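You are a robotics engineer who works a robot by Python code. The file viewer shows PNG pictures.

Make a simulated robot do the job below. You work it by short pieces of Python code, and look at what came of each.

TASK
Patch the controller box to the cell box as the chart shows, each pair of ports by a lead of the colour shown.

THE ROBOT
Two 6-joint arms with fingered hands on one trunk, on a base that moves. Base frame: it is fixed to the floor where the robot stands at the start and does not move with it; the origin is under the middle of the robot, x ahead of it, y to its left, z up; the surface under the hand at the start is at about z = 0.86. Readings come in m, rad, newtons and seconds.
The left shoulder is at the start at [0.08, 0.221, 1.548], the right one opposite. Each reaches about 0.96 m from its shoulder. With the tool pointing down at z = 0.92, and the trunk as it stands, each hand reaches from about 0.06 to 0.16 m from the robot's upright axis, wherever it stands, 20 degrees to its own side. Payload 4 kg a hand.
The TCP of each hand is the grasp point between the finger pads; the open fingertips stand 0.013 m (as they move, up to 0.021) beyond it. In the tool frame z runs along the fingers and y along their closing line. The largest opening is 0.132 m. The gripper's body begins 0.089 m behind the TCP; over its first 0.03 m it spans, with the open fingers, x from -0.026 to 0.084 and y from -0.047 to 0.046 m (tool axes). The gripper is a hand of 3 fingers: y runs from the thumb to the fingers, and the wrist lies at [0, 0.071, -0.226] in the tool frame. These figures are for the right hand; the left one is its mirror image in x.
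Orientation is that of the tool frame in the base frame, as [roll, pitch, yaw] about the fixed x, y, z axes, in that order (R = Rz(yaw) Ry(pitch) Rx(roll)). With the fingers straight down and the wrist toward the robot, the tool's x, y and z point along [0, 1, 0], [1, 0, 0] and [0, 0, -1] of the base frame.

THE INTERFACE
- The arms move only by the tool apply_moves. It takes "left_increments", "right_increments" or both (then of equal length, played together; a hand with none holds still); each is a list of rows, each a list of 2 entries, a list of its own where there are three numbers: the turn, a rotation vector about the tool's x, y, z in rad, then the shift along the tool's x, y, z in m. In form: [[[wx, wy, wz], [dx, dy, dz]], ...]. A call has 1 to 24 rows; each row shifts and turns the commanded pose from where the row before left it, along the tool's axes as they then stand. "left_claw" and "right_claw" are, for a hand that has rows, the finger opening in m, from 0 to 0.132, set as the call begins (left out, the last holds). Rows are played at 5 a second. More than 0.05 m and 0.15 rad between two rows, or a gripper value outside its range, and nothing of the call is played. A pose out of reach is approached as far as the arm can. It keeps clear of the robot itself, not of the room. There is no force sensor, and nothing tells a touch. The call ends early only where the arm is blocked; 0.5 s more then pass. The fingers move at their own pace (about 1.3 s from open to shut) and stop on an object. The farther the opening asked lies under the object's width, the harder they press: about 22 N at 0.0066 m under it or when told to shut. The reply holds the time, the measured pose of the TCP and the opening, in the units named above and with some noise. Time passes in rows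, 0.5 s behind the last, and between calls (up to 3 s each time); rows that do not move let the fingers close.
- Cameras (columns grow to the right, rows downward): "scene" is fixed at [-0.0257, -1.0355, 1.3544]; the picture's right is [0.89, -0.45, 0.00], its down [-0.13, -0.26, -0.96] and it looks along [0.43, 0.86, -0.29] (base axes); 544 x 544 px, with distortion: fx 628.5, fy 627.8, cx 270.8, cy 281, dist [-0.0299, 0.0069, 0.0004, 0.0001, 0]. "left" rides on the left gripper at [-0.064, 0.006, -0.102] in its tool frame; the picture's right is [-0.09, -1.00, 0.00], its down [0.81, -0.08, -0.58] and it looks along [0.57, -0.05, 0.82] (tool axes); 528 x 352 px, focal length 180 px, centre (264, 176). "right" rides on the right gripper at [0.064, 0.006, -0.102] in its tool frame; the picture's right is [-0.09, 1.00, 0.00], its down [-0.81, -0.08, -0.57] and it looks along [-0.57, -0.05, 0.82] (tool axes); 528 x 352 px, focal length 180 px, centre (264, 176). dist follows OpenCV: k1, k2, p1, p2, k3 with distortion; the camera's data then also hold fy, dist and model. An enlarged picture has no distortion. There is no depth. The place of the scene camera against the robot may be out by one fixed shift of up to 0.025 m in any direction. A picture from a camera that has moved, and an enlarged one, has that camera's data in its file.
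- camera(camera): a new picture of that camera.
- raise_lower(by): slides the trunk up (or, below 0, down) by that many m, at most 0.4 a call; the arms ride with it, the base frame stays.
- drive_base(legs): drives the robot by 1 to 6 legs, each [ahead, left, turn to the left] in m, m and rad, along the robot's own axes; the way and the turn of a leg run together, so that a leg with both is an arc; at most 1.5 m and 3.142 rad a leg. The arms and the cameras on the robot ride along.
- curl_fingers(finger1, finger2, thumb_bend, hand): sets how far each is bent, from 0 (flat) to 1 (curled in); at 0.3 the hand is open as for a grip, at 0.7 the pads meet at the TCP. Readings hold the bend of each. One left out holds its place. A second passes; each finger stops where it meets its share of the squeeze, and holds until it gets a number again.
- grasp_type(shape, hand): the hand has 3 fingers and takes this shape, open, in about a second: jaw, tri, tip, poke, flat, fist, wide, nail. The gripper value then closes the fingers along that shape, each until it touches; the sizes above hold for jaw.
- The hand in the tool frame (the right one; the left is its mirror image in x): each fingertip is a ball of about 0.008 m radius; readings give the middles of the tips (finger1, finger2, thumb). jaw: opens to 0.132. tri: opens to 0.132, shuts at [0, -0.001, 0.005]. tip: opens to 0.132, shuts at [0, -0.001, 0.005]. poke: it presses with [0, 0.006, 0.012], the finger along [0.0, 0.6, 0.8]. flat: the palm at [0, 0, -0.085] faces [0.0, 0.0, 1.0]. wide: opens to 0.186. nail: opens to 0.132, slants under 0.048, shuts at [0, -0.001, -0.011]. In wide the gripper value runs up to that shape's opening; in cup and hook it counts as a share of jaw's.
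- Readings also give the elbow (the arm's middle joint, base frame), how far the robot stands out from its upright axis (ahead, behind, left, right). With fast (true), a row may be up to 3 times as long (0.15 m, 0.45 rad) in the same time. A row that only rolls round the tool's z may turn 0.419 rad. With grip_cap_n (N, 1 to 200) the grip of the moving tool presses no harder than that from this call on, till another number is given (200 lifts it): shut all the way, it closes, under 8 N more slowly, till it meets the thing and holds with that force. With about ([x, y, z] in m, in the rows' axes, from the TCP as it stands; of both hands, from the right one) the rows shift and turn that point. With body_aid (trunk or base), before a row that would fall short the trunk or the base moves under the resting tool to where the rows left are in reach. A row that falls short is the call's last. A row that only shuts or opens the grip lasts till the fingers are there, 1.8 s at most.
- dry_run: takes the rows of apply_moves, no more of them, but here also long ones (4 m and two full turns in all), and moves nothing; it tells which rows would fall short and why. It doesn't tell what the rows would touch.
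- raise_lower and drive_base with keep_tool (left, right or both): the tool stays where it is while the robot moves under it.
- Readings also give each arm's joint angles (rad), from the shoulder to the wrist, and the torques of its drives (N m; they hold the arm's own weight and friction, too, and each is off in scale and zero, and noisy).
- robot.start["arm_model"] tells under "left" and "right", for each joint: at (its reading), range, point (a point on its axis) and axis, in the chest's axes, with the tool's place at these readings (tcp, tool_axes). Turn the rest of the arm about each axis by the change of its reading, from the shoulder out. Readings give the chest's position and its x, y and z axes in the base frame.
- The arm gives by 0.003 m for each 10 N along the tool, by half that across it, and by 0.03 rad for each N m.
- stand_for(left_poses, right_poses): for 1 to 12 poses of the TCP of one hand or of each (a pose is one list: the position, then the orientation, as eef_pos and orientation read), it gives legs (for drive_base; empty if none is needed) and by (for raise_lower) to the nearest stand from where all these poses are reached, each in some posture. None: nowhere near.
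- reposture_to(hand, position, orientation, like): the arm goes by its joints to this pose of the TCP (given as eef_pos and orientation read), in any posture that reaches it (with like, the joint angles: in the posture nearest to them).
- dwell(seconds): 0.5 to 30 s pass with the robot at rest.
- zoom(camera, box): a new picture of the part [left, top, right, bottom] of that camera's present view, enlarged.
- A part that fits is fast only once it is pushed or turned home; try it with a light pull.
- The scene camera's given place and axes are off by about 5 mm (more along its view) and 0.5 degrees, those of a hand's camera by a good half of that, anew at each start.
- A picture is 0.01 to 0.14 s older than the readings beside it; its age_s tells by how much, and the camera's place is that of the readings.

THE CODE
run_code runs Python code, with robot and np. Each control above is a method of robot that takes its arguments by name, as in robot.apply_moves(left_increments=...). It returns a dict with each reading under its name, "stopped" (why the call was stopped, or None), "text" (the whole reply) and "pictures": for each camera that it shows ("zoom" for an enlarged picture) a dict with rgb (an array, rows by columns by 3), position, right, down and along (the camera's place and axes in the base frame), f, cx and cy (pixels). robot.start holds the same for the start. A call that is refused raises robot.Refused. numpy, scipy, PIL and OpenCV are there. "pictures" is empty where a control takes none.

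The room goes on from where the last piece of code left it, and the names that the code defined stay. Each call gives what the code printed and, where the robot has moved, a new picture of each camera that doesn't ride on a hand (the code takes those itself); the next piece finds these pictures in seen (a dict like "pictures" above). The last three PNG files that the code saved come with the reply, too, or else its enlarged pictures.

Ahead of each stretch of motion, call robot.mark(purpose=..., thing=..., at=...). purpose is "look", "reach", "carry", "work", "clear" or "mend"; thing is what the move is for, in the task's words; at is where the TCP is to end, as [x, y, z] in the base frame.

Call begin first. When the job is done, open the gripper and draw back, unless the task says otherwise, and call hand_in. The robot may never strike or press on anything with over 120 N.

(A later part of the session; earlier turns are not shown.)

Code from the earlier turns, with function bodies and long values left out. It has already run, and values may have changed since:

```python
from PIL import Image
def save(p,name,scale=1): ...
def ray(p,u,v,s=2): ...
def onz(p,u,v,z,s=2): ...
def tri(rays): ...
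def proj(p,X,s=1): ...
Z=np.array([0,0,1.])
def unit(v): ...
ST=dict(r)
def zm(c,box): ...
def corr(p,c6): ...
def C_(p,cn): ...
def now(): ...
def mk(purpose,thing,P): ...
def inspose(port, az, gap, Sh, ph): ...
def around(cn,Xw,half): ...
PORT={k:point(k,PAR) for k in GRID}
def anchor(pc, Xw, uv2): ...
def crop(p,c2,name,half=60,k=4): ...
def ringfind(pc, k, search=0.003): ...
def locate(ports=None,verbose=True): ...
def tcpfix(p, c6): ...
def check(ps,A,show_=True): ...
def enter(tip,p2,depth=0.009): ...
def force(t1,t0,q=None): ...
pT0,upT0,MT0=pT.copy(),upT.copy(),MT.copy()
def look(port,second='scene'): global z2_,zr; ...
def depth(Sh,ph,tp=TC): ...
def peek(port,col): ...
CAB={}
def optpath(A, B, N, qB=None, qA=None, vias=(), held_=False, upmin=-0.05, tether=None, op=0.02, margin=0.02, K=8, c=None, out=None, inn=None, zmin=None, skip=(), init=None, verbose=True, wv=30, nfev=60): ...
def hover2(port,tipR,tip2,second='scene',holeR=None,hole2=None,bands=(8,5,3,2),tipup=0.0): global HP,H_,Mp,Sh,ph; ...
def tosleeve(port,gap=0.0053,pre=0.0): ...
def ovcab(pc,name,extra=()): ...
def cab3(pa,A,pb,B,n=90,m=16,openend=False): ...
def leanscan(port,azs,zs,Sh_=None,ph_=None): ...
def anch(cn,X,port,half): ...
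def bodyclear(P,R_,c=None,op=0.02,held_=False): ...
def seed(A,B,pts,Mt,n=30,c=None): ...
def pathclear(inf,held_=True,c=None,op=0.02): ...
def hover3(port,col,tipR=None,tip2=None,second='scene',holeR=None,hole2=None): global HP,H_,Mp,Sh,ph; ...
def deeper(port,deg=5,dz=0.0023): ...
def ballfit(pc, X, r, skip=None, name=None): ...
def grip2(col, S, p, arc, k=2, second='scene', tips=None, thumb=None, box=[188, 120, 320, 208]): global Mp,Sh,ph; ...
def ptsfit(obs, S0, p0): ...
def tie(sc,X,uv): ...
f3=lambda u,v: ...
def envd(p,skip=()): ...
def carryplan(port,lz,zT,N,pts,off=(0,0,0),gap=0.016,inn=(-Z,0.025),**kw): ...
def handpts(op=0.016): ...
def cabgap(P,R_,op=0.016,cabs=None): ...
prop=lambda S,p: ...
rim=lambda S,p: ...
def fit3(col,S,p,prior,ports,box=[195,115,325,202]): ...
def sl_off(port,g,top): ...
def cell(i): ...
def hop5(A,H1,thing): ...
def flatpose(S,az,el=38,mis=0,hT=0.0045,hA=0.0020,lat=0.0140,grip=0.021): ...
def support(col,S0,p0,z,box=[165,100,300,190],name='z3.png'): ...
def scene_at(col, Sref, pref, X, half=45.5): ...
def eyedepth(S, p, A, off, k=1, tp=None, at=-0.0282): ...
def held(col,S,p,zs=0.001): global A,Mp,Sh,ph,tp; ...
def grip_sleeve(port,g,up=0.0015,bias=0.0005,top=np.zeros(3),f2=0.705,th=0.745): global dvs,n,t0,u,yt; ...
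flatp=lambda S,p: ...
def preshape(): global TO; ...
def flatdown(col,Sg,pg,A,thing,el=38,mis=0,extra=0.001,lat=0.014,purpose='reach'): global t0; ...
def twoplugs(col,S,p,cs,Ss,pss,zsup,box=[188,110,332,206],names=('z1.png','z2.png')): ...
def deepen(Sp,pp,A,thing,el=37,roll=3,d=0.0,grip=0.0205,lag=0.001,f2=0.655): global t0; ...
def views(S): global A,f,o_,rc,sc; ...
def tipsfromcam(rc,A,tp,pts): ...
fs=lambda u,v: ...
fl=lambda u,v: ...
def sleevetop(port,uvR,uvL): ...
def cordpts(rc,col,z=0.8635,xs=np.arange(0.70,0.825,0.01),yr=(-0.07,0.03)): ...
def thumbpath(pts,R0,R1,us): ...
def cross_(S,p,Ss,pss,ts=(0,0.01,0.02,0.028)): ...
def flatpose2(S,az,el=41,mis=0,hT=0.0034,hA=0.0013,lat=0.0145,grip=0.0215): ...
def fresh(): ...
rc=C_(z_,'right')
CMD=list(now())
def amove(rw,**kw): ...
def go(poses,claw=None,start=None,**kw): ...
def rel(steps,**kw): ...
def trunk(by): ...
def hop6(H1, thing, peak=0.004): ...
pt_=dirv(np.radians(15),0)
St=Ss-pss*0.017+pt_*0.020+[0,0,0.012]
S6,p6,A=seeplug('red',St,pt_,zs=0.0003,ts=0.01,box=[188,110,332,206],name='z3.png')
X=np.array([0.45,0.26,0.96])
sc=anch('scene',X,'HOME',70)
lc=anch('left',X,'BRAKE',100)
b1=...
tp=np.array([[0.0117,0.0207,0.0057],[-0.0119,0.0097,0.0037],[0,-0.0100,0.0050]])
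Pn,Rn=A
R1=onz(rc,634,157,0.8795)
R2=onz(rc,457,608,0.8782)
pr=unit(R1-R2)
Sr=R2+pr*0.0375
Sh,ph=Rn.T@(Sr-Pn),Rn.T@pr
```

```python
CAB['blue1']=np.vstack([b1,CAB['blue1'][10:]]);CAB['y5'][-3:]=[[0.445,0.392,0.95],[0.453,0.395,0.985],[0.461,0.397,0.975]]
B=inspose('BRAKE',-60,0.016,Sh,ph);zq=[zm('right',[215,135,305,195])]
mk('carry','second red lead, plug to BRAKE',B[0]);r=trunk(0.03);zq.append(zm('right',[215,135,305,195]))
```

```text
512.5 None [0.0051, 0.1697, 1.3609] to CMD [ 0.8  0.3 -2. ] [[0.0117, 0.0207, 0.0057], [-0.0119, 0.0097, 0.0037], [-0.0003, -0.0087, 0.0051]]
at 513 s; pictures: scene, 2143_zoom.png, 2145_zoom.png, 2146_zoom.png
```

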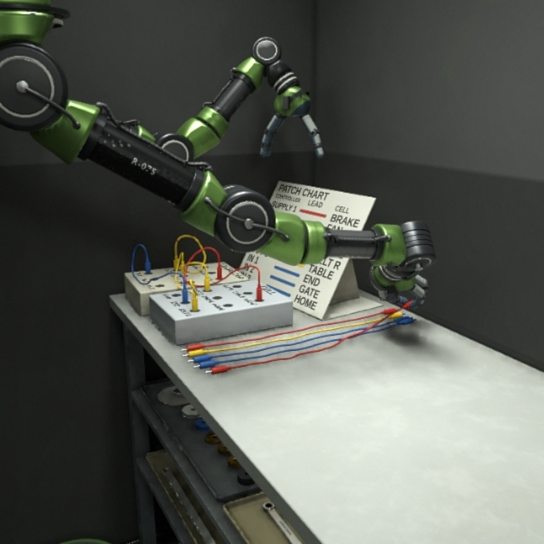

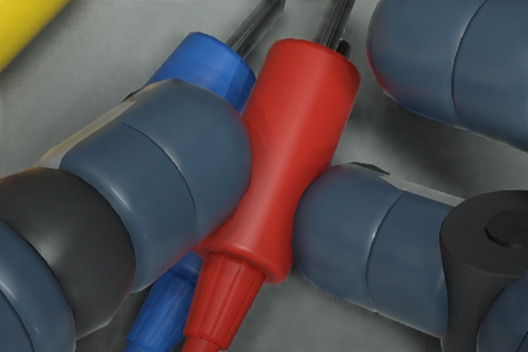

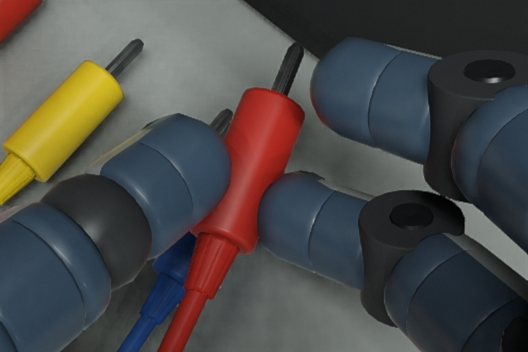

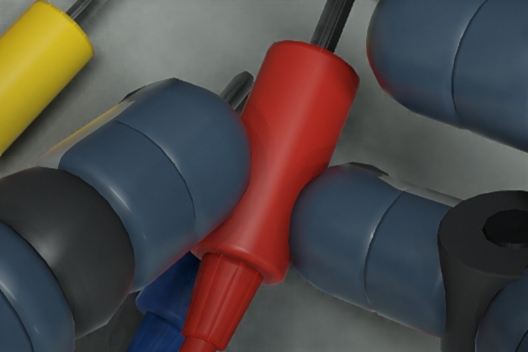

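```python
zq.append(zm('right',[215,135,305,195]));Image.fromarray(np.hstack([z['rgb'] for z in zq])).save('z3.png')
Pn,Rn=now();Sh0,ph0=Sh,ph;S6,p6=held('red',Pn+Rn@Sh,Rn@ph,zs=0.001)
```

```text
S [0.8584 0.0002 0.9062] az 16.5 tilt 7.7 misfit [0.102] shift [] bleed [0.3]
[[0.0117, 0.0207, 0.0057], [-0.0119, 0.0097, 0.0037], [-0.0003, -0.0087, 0.0051]] tip distance 21.8 [ 4.5 19.9 48.8] axial 0.2 finger 1 over shoulder -9.1
at 513 s; pictures: z3.png, z1.png, z2.png
```

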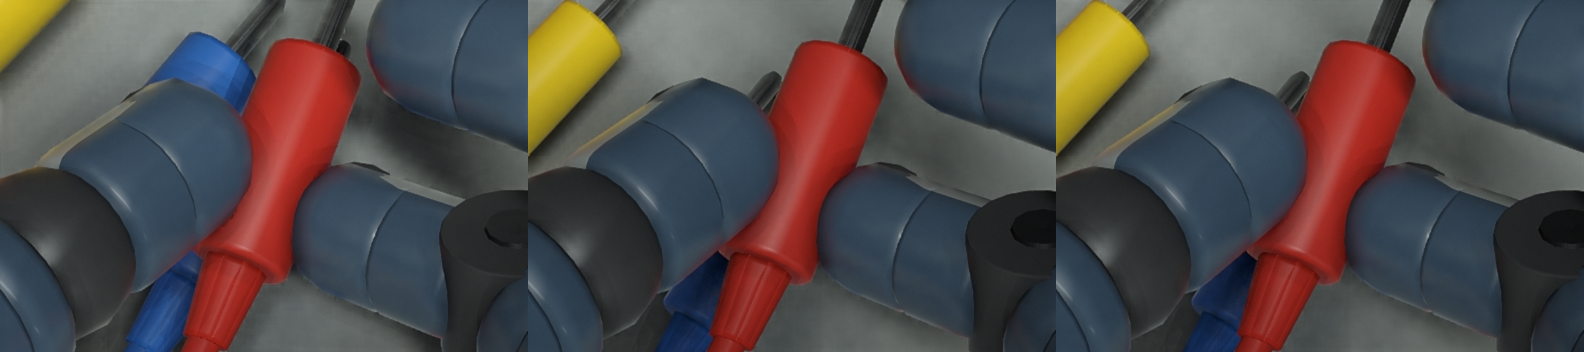

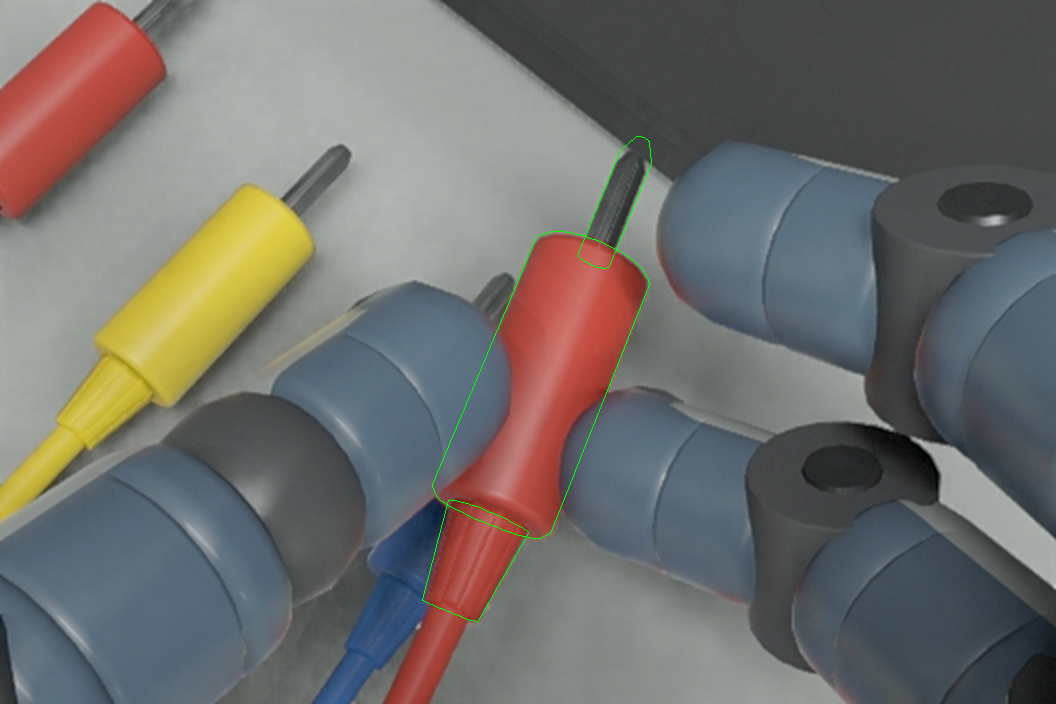

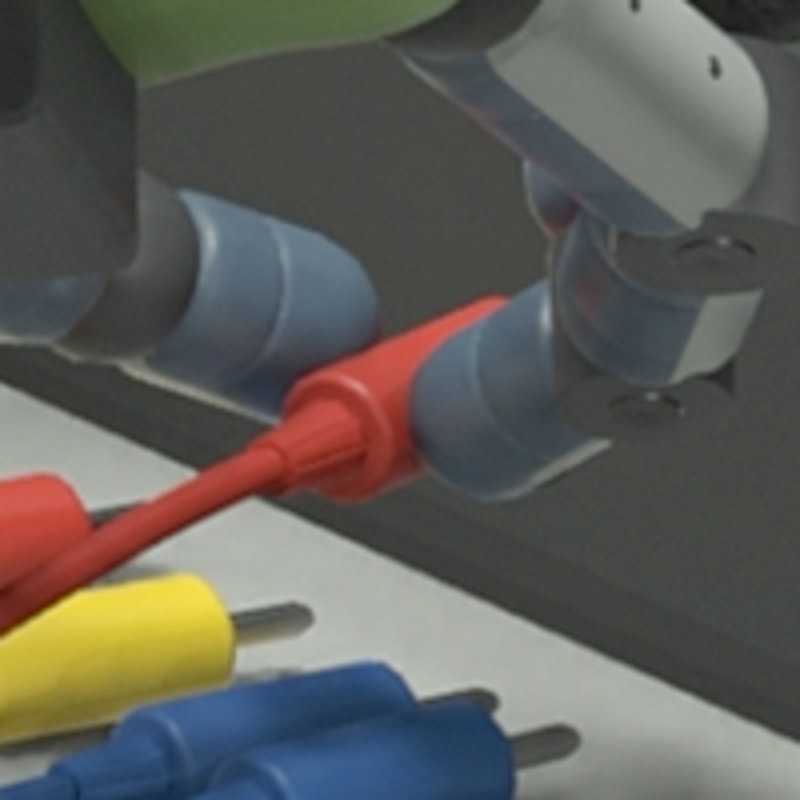

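```python
Sh,ph=Sh0,ph0;tp=np.array([[0.0117,0.0207,0.0057],[-0.0119,0.0097,0.0037],[0,-0.0100,0.0050]]);Mp=Sh+ph*((((tp[1]+tp[2])/2)-Sh)@ph)
A=tuple(CMD);B=inspose('BRAKE',-60,0.016,Sh,ph);print(bodyclear(*B,held_=True));V=[[0.72,-0.015,0.965],[0.53,0.05,1.0]]
Q0=seed(A,B,[(V[0],0.25),(V[1],0.7),([0.475,0.16,0.995],1)],Mp)
ps,inf=optpath(A,B,21,held_=True,init=Q0,vias=V,wv=12,upmin=-0.05,inn=((0,0.4,-1),0.02),margin=0.025)
print(np.round([p+R_@Mp for p,R_ in ps][::2],3).tolist());print([round(float(np.degrees(np.arcsin((R_@ph)[2])))) for p,R_ in ps][::2]);pathclear(inf);print(check(ps,A))
```

```text
([-0.11, 0.12, 0.0, 1.9, 1.14, -1.41, 2.71], 0.29, {'cell': 16, 'plugs': 21, 'cables': 24})
{'cost': 0.61, 'pen': {'len': 0.1, 'rot': 0.09, 'q': 0.11, 'acc': 0.14, 'qacc': 0.13}, 'clear': {'cell': 0.037, 'plugs': 0.025, 'cables': 0.038}, 'wmax': 0.104, 'vmax': 0.032, 'upmin': -0.001, 'end': [0.207, 0.014]}
[[0.833, -0.008, 0.912], [0.807, -0.013, 0.925], [0.77, -0.016, 0.942], [0.717, -0.013, 0.96], [0.658, -0.001, 0.976], [0.598, 0.021, 0.988], [0.546, 0.055, 0.997], [0.508, 0.098, 1.002], [0.484, 0.145, 0.999], [0.471, 0.18, 0.989], [0.47, 0.193, 0.968]]
[0, -8, -16, -25, -35, -44, -55, -65, -75, -83, -90]
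cell [99, 99, 99, 99, 99, 99, 99, 99, 99, 99, 97, 91, 82, 71, 60, 53, 51, 49, 46, 37, 25, 16]
plugs [99, 99, 99, 99, 99, 99, 99, 99, 99, 99, 99, 93, 70, 50, 34, 25, 26, 28, 38, 42, 30, 21]
cables [99, 99, 99, 99, 99, 99, 99, 99, 99, 99, 99, 99, 88, 68, 51, 40, 38, 41, 42, 38, 30, 24]
right 21 rows; far: [] min margin 0.15 max step 0.17 end q [-0.11  0.12  0.    1.9   1.14 -1.41  2.71]
right clear {'table': (0.044, 0, 1), 'back': (0.044, 0, 0), 'left': (0.304, 20, 2), 'cell': (0.023, 20, 0), 'ctrl': (0.1, 20, 2), 'chart': (0.086, 6, 2)}
every row is in reach
True
at 513 s; pictures: scene
```

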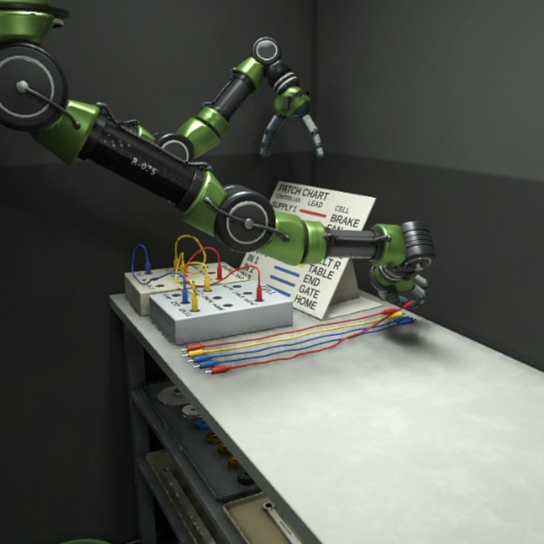

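```python
V=[[0.808,-0.015,0.96],[0.70,-0.022,1.0],[0.53,0.05,1.01]]
Q0=seed(A,B,[(V[0],0.05),(V[1],0.3),(V[2],0.72),([0.475,0.16,0.995],1)],Mp)
ps,inf=optpath(A,B,21,held_=True,init=Q0,vias=V,wv=25,upmin=-0.05,out=((-0.2,0,1),0.02),inn=((0,0.4,-1),0.02),margin=0.025)
print(np.round([p+R_@Mp for p,R_ in ps][::2],3).tolist());pathclear(inf)
if check(ps,A) and inf['wmax']<0.15 and inf['vmax']<0.05:
    mk('carry','second red lead, plug to BRAKE',B[0]);go(ps);print(ST['right_fingertips'])
```

```text
{'cost': 0.7, 'pen': {'len': 0.12, 'rot': 0.1, 'q': 0.11, 'acc': 0.2, 'qacc': 0.15}, 'clear': {'cell': 0.039, 'plugs': 0.03, 'cables': 0.04}, 'wmax': 0.122, 'vmax': 0.033, 'upmin': -0.001, 'end': [0.233, 0.001]}
[[0.836, -0.006, 0.918], [0.818, -0.012, 0.949], [0.781, -0.02, 0.974], [0.723, -0.023, 0.994], [0.659, -0.014, 1.005], [0.596, 0.007, 1.009], [0.542, 0.042, 1.01], [0.504, 0.089, 1.008], [0.482, 0.139, 1.002], [0.471, 0.178, 0.99], [0.47, 0.193, 0.968]]
cell [99, 99, 99, 99, 99, 99, 99, 99, 99, 99, 99, 99, 99, 91, 75, 62, 56, 52, 48, 39, 25, 16]
plugs [99, 99, 99, 99, 99, 99, 99, 99, 99, 99, 99, 99, 86, 66, 49, 37, 30, 31, 37, 44, 31, 21]
cables [99, 99, 99, 99, 99, 99, 99, 99, 99, 99, 99, 99, 99, 83, 66, 52, 45, 45, 45, 40, 31, 24]
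right 21 rows; far: [] min margin 0.15 max step 0.16 end q [-0.11  0.12  0.    1.9   1.14 -1.41  2.71]
right clear {'table': (0.05, 0, 1), 'back': (0.041, 0, 0), 'left': (0.304, 20, 2), 'cell': (0.023, 20, 0), 'ctrl': (0.1, 20, 2), 'chart': (0.088, 2, 5)}
every row is in reach
t 517.8 err [-3.1  0.5  1. ] to CMD [-3.1  0.5  1. ] [-0.003 -0.004  0.002] cz 1.3603
[[0.0117, 0.0207, 0.0057], [-0.0119, 0.0097, 0.0037], [-0.0003, -0.0087, 0.0051]]
at 518 s; pictures: scene
```

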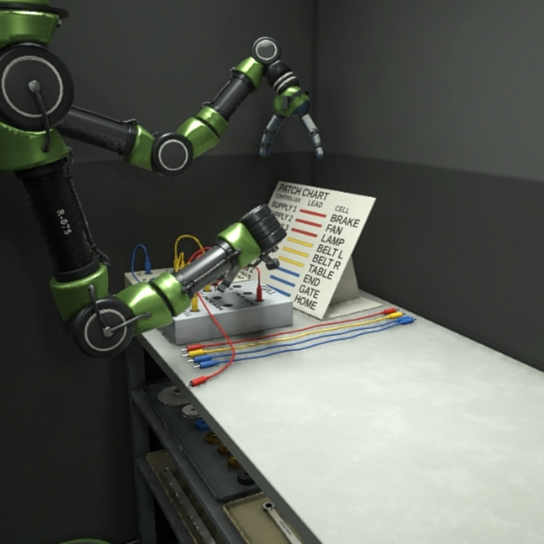

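```python
save(around('scene',np.array([0.44,0.08,0.93]),95),'z3.png',2);look('BRAKE')
```

```text
crop origin (386, 408)
at 518 s; pictures: z3.png, z1.png, z2.png
```

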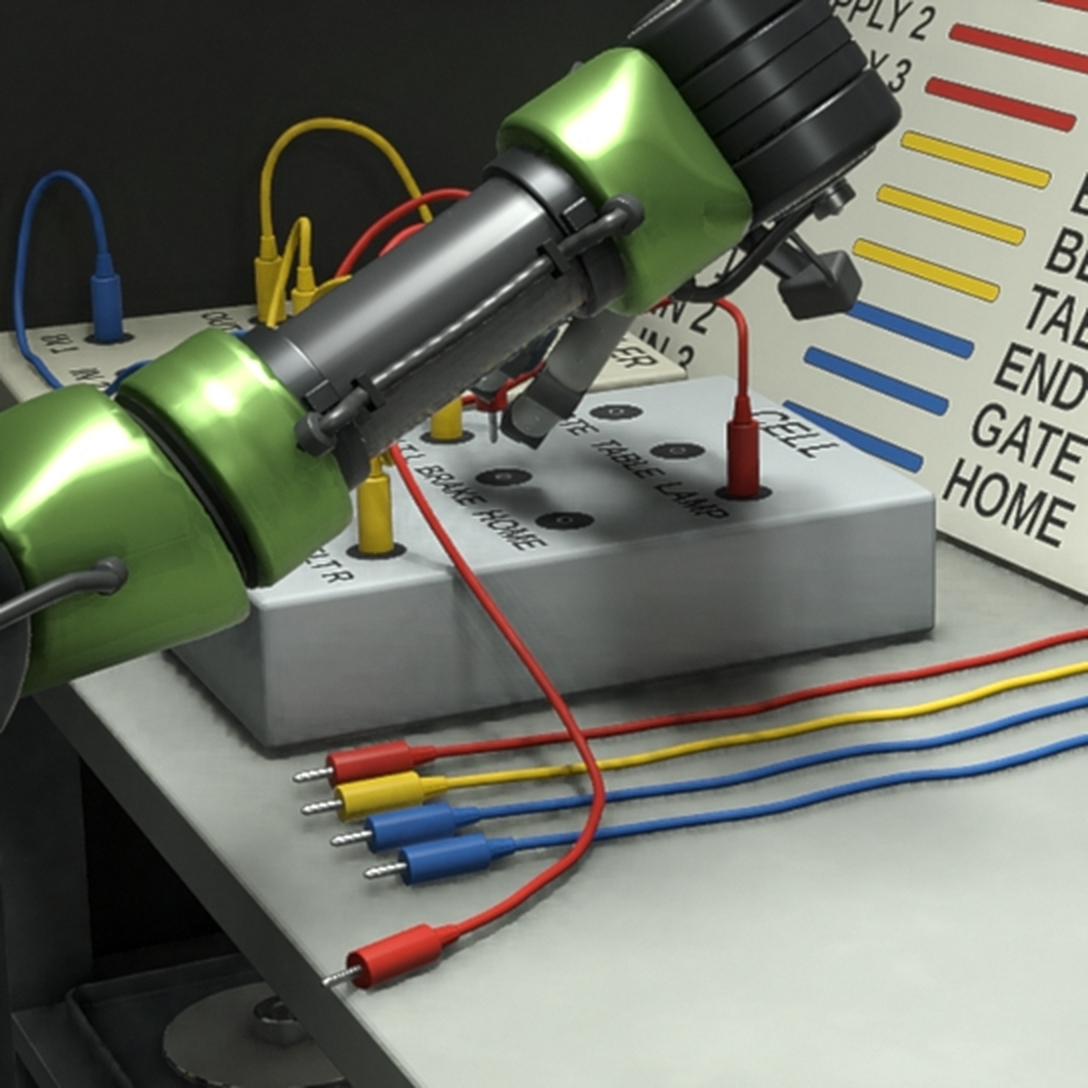

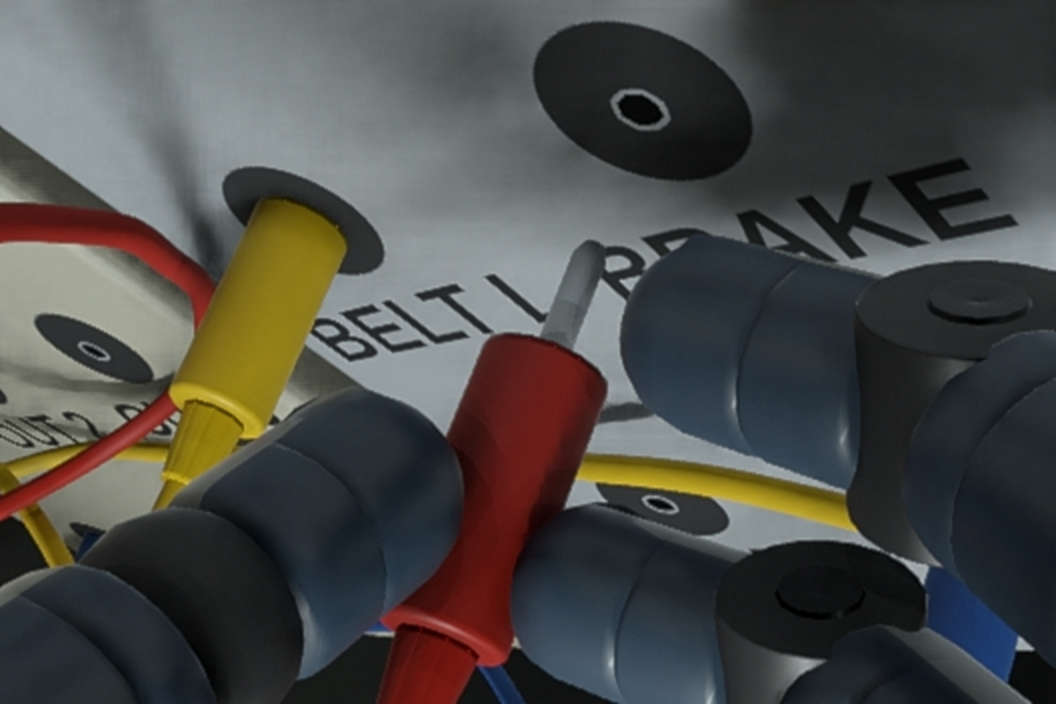

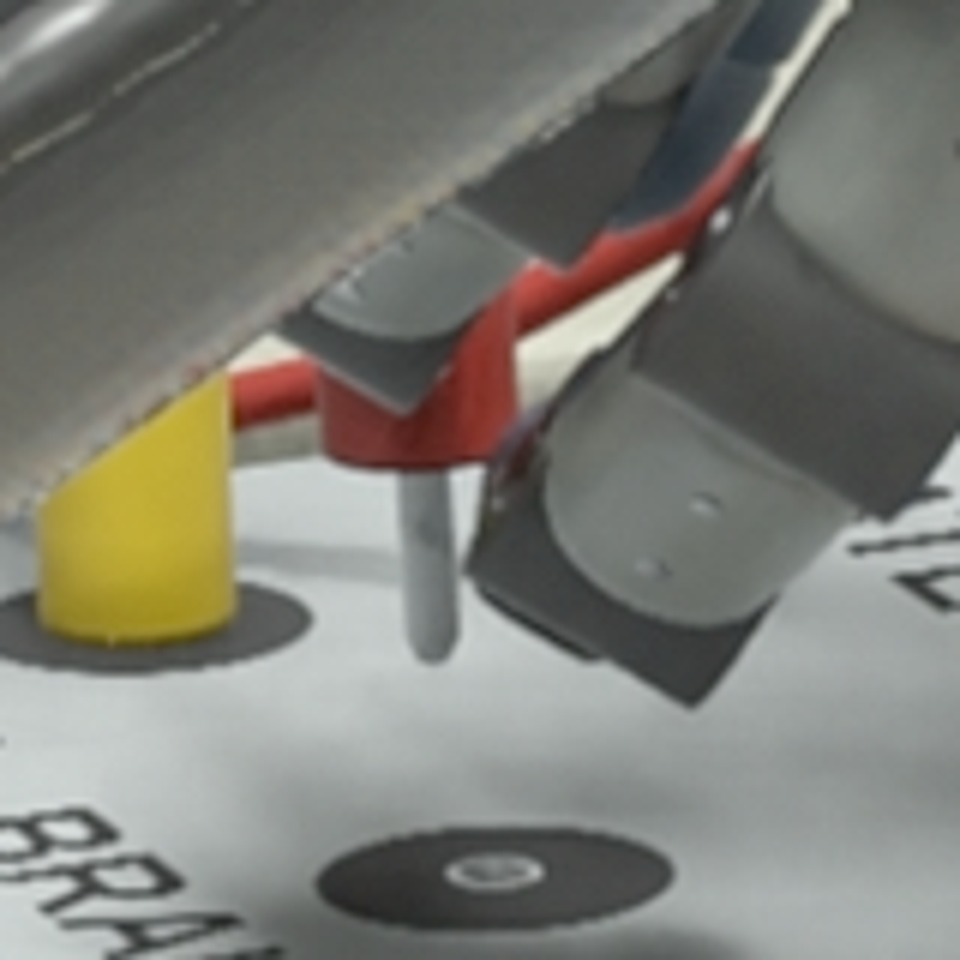

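```python
tip,p2=hover2('BRAKE',(593,245),(386+432/3,408+660/3))
```

```text
ports ['BELT R', 'BELT L', 'BRAKE', 'HOME', 'GATE'] [-0.     -0.0009  0.001   0.0005 -0.      0.0012] res 0.7
tip by eye [-2.6286  2.569  13.6843] 0.0
tip [-2.5683  2.4292 13.3045] p [ 0.0094 -0.0064 -0.9999] fit 0.24 [[32, 8, 35], [15, 8, 23]] d,grip,angle [ 3.4 20.1 42.8] finger 1 over shoulder -7.0
at 518 s; pictures: z1.png, z2.png
```

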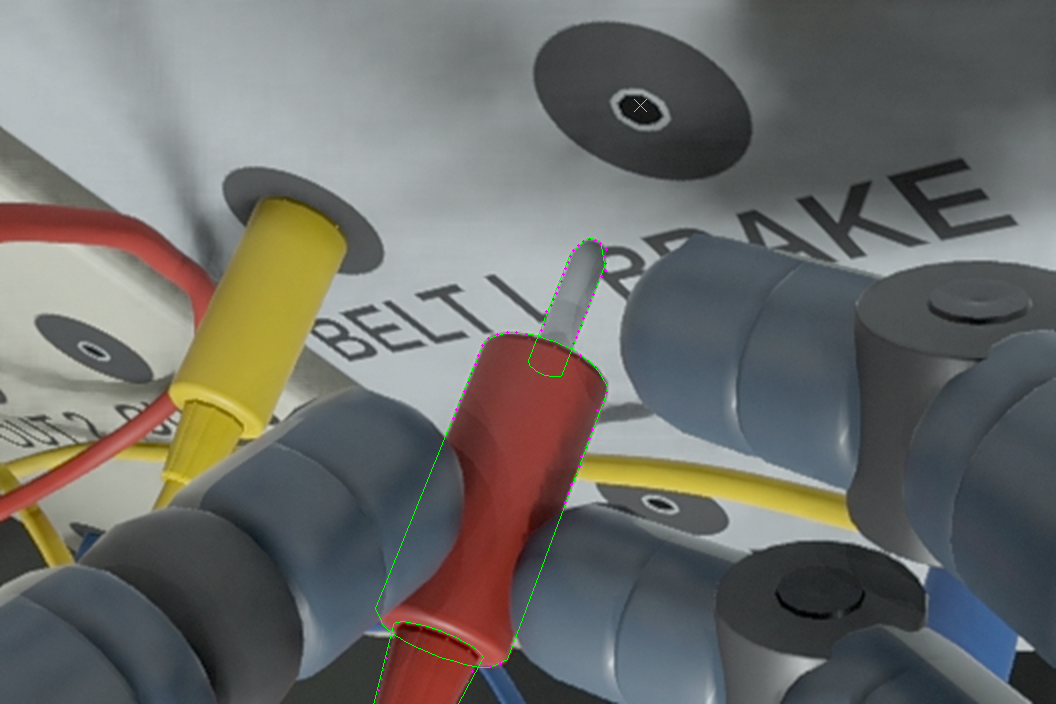

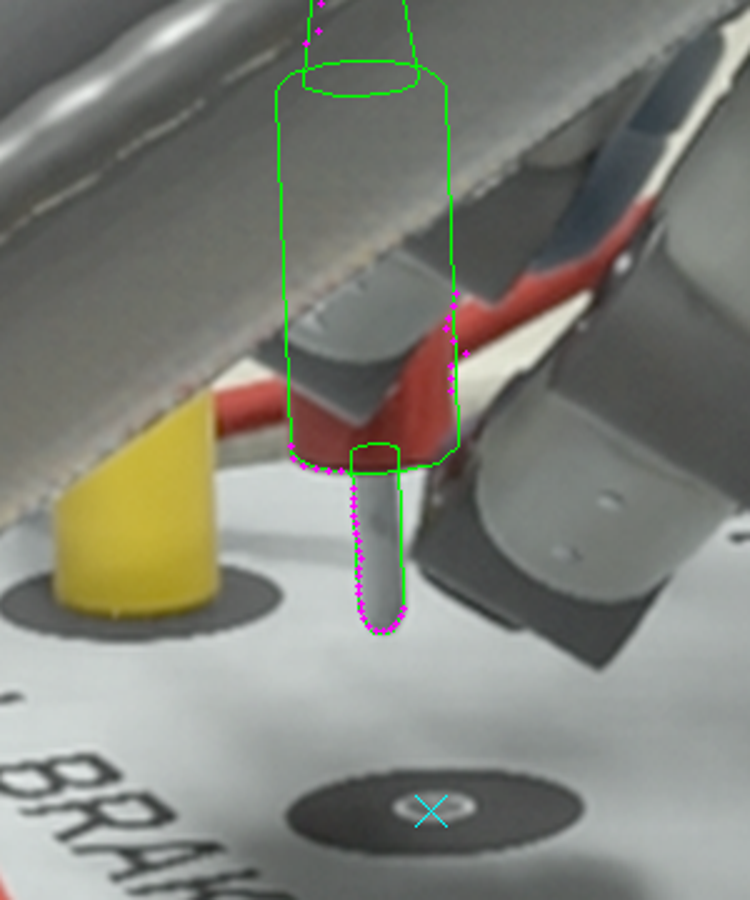

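```python
mk('work','red plug into BRAKE',HP[0]-tip-[0,0,0.007]);t0=ST['right_joint torques'];enter(tip,p2,depth=0.0088);print(force(ST['right_joint torques'],t0))
```

```text
t 519.7 err [0.6 0.2 1.6] to CMD [-1.3  0.2  0.7] [-0.007 -0.     0.005] cz 1.3614
[[0.0111, 0.0199, 0.0051], [-0.0115, 0.0078, 0.0033], [0.0007, -0.0135, 0.0042]] [0.99, 9.69, -1.18, 6.72, 0.23, 1.06, -0.15]
[ 2.6116  3.2536 -3.9991]
at 520 s; pictures: scene, 2164_zoom.png
```

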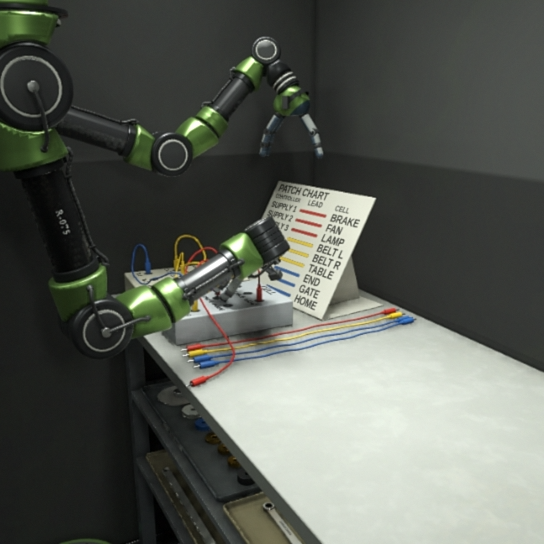

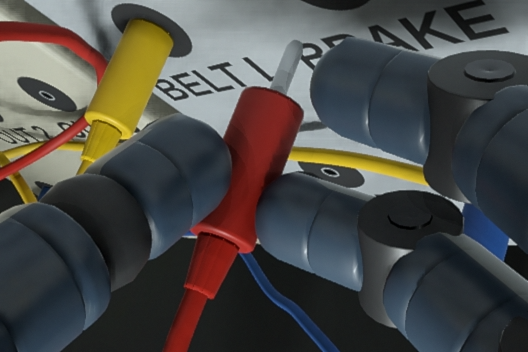

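```python
g=peek('BRAKE','red')
```

```text
gap by scene [8.4, 7.7, 7.9] ring 0.68
at 520 s; pictures: z1.png, z2.png
```

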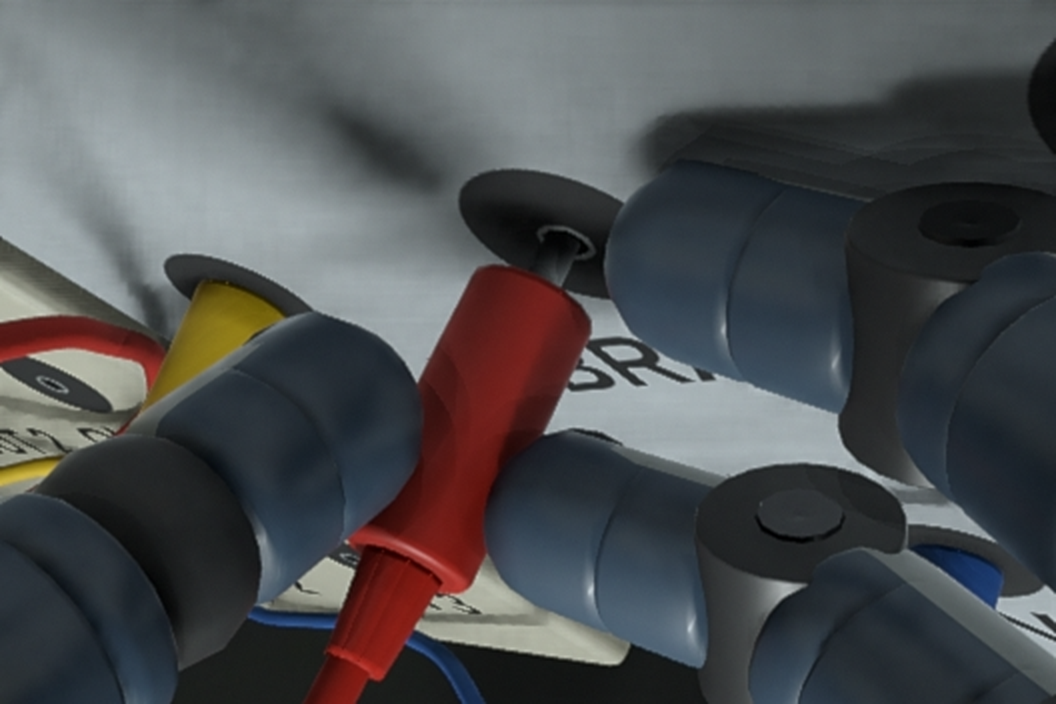

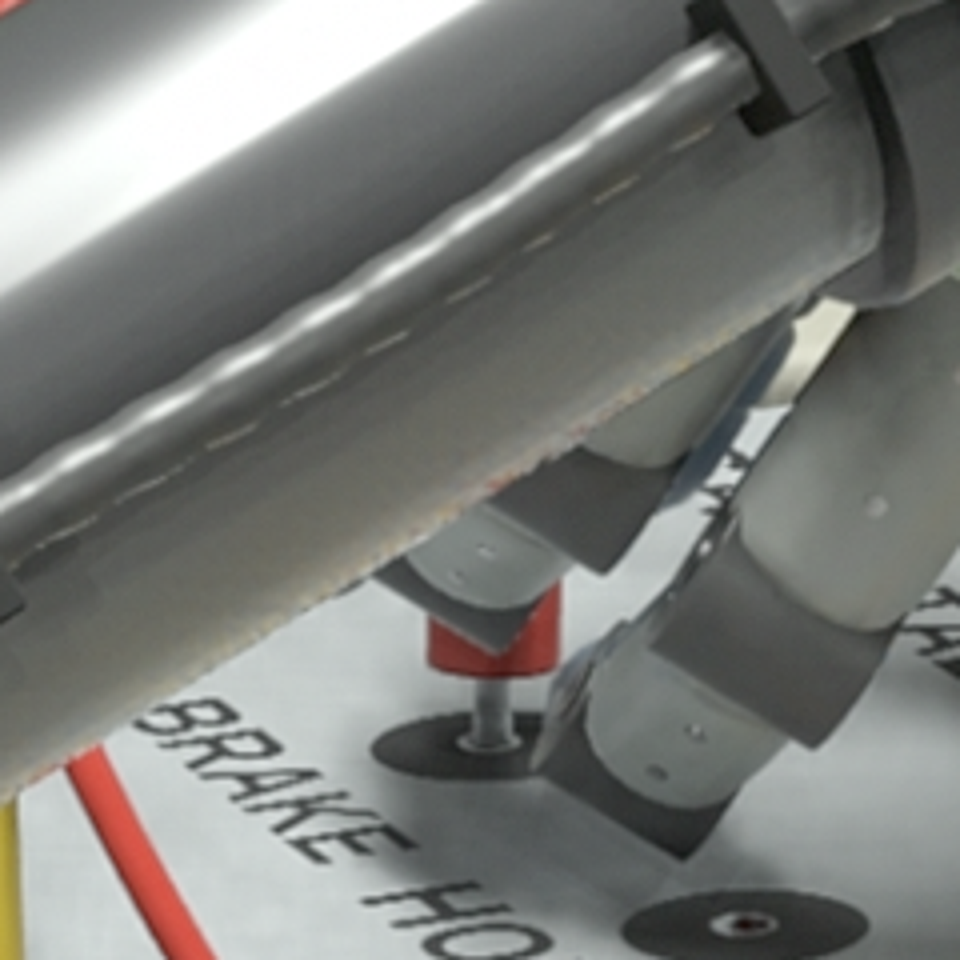

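```python
deeper('BRAKE',deg=5,dz=0.002);print(ST['right_fingertips'],force(ST['right_joint torques'],t0))
```

```text
t 520.8 err [ 1.4 -1.9  3.2] to CMD [ 0.2 -2.1  1.9] [ 0.003 -0.001 -0.002] cz 1.3614
[[0.0119, 0.0221, 0.0038], [-0.0118, 0.0073, 0.0031], [0.0007, -0.0094, 0.0056]] [ 1.1279  3.6117 -4.8841]
at 521 s; pictures: scene, 2172_zoom.png
```

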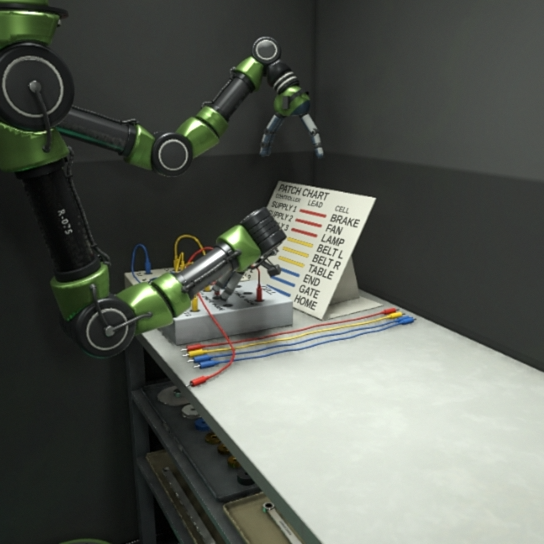

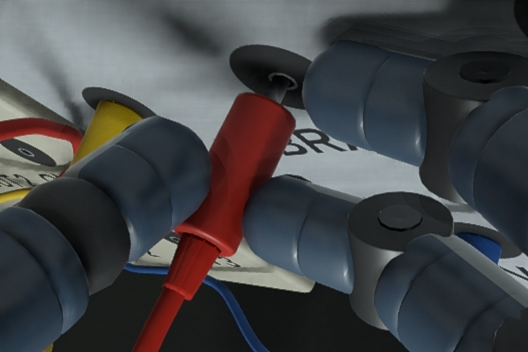

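```python
g=peek('BRAKE','red')
```

```text
gap by scene [8.9, 8.8, 8.9] ring 0.75
at 521 s; pictures: z1.png, z2.png
```

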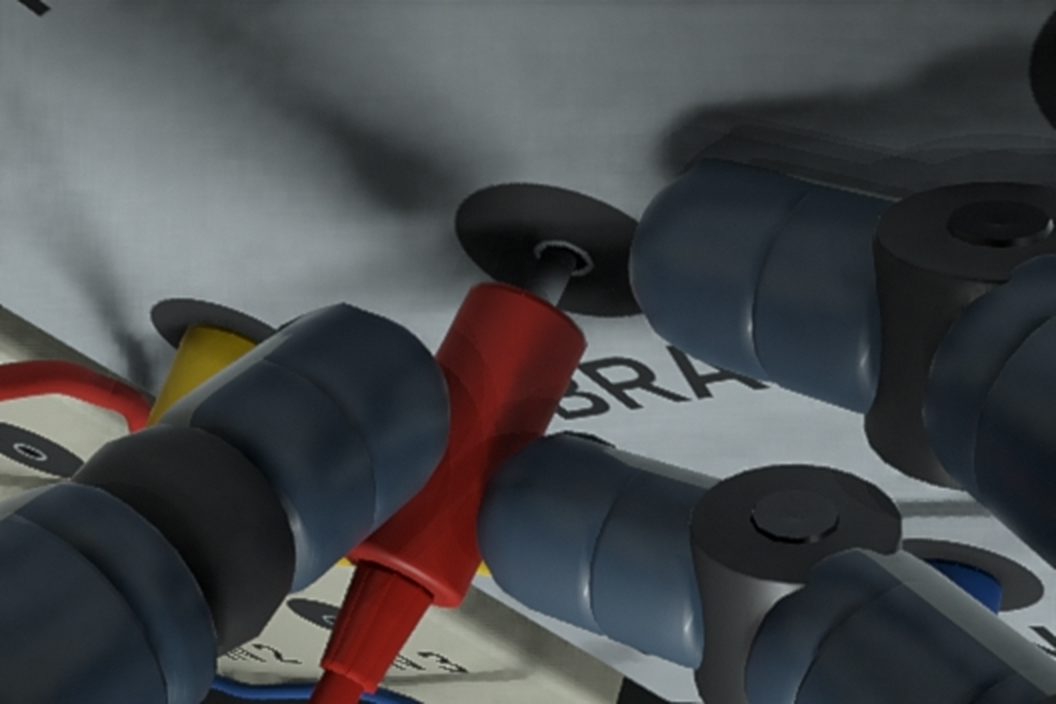

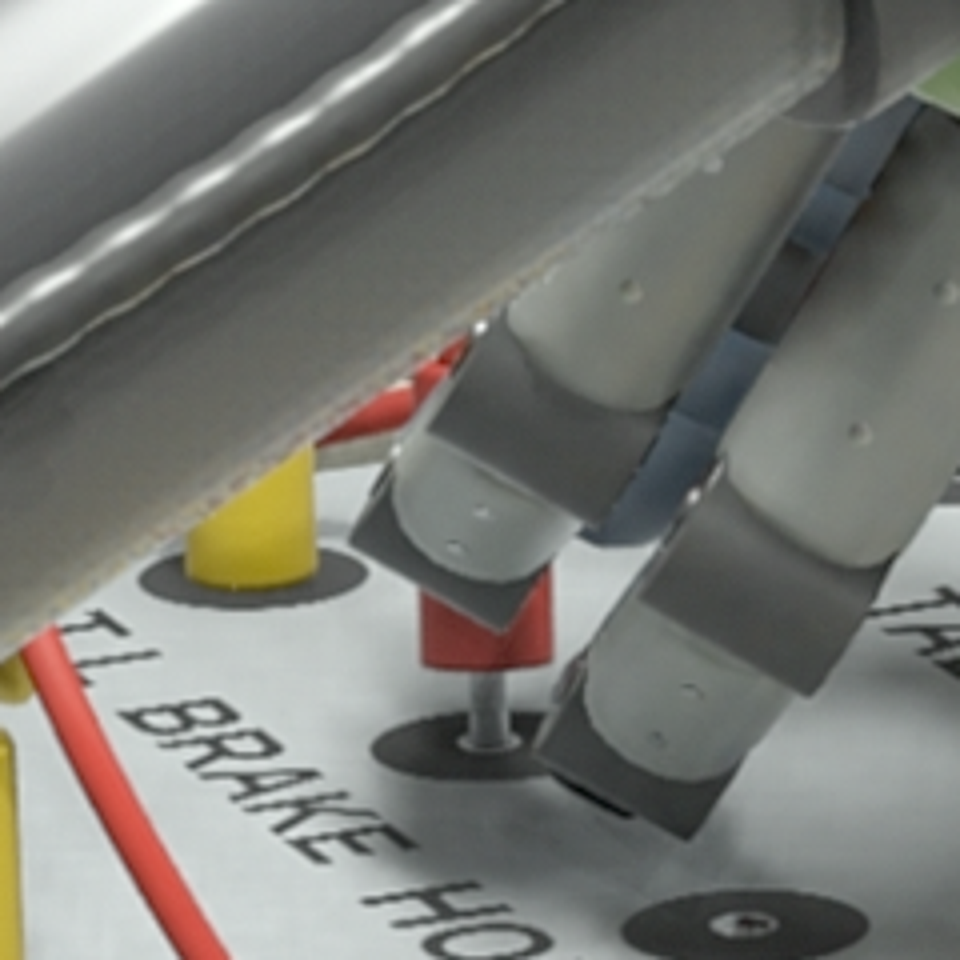

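```python
H_=PORT['BRAKE'];c6,zw=locate(verbose=False);z_=zm('right',[200,110,332,198]);r0=corr(C_(z_,'right'),c6);Pn,Rn=tcpfix(z_,c6);rc=anchor(r0,H_,ringfind(r0,'BRAKE',0.003)[0]);Pn=Pn+rc['position']-r0['position']
zl=around('left',H_+[0,0,0.03],44);l0=C_(zl,'left');o_=crop(zl,proj(l0,H_+[0,0,0.025],2),'z3.png',160,3);print(o_)
tp=np.array(ST['right_fingertips']);TW=Pn+tp@Rn.T-H_;print(np.round(TW*1e3,1));upw=unit((Rn@upT0)*[1,1,0]);u=unit((TW[1]-TW[2])*[1,1,0]);n=np.cross(u,Z);n*=np.sign(n@upw);print(u,n,'tips along n',np.round(TW@n*1e3,1),'along u',np.round(TW@u*1e3,1))
for h in(0.047,):
    X=onz(rc,349,672,H_[2]+h)-H_;print('sleeve end if at that height',X*1e3,X@n*1e3,X@u*1e3)
print([np.round(proj(rc,H_+[0,0,h],2)) for h in(0,0.009,0.037,0.047)])
```

```text
(370, 176)
[[  4.1 -25.9   9.5]
 [ -4.5  -6.2  27.3]
 [ 14.6   2.   24.6]]
[-0.9177 -0.3973  0.    ] [ 0.3973 -0.9177 -0.    ] tips along n [25.4  3.9  3.9] along u [  6.5   6.6 -14.2]
sleeve end if at that height [ 9.7602 -3.6247 47.    ] 7.203656146870729 -7.517092715004596
[array([563., 254.]), array([536., 334.]), array([445., 607.]), array([410., 714.])]
at 521 s; pictures: z3.png
```

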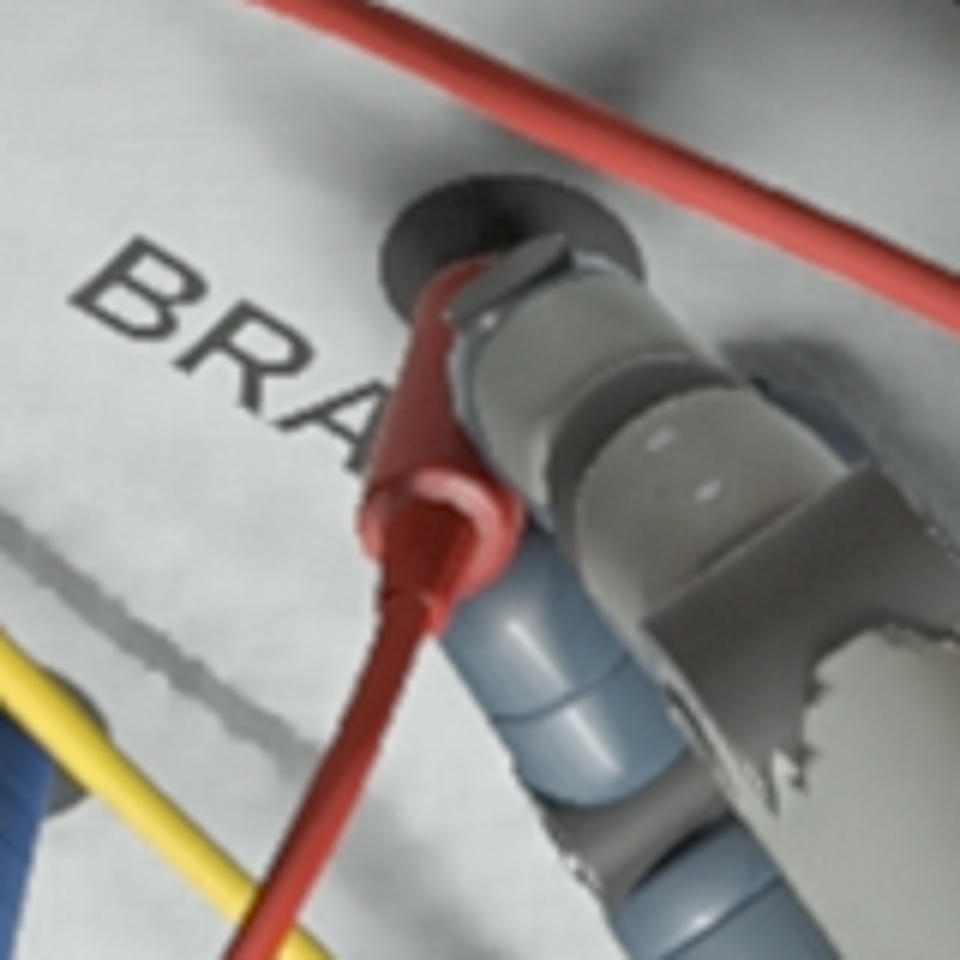

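```python
f_=ringfind(l0,'BRAKE',0.004);print(f_);fl=lambda u,v:(o_[0]+u/3,o_[1]+v/3);lcc=anchor(l0,H_,fl(512,268))
for nm,a,b in(('sleeve end',(349,668),fl(410,605)),('rear face',(402,568),fl(440,528))):
    X,er=tri([ray(rc,*a),ray(lcc,*b)]);X=X-H_;print(nm,X*1e3,'n %.1f u %.1f'%(X@n*1e3,X@u*1e3),er)
print([np.round((proj(lcc,H_+[0,0,h],2)-o_)*3) for h in(0,0.009,0.037,0.047)])
```

```text
(array([540.2498, 266.4316]), np.float64(0.6527777777777778))
sleeve end [ 2.8317  6.6627 44.1444] n -5.0 u -5.2 [np.float64(0.00012372515596607495), np.float64(0.00012372515596587125)]
rear face [ 2.3384  4.6833 34.3008] n -3.4 u -4.0 [np.float64(0.00015120643782754538), np.float64(0.00015120643782755815)]
[array([512., 268.]), array([502., 344.]), array([467., 596.]), array([453., 691.])]
at 521 s; pictures: none, as the robot has not moved
```

```python
tosleeve('BRAKE',gap=0.0105)
```

```text
shift [-2.8689  4.9502 17.7463] turn 0.5
t 522.3 err [-0.6  1.5  0.2] to CMD [-0.4 -0.3 -0.3] [-0.004  0.005 -0.003] cz 1.3597
at 522 s; pictures: scene, 2184_zoom.png, 2185_zoom.png
```

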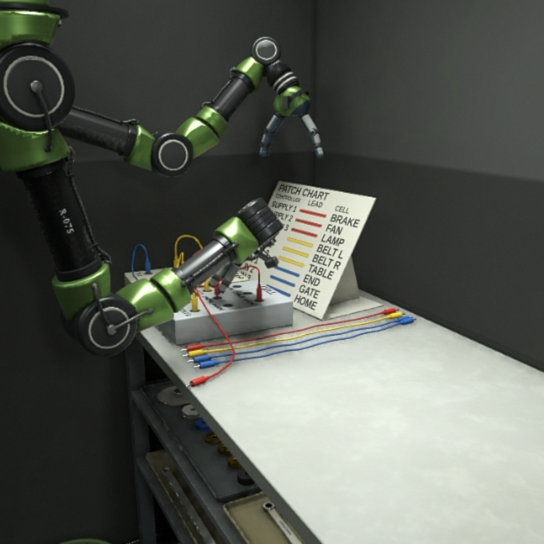

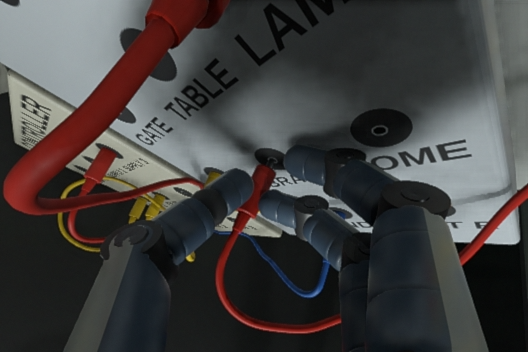

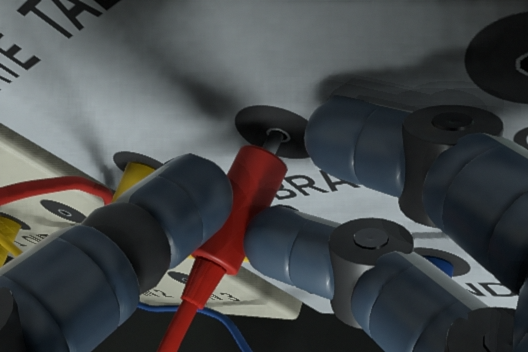

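```python
g=peek('BRAKE','red');zl=around('left',PORT['BRAKE']+[0,0,0.03],44);o_=crop(zl,proj(C_(zl,'left'),PORT['BRAKE']+[0,0,0.025],2),'z3.png',160,3);print(o_);dv,u,n=sl_off('BRAKE',0.007,np.zeros(3));print(ST['right_fingertips'])
```

```text
gap by scene [8.5, 8.3, 8.6] ring 0.96
(370, 176)
to go: along 0.8 across -1.2 up -2.0
[[0.0123, 0.0212, 0.0053], [-0.0118, 0.0203, 0.0049], [0.0003, -0.0213, 0.0036]]
at 522 s; pictures: z1.png, z2.png, z3.png
```

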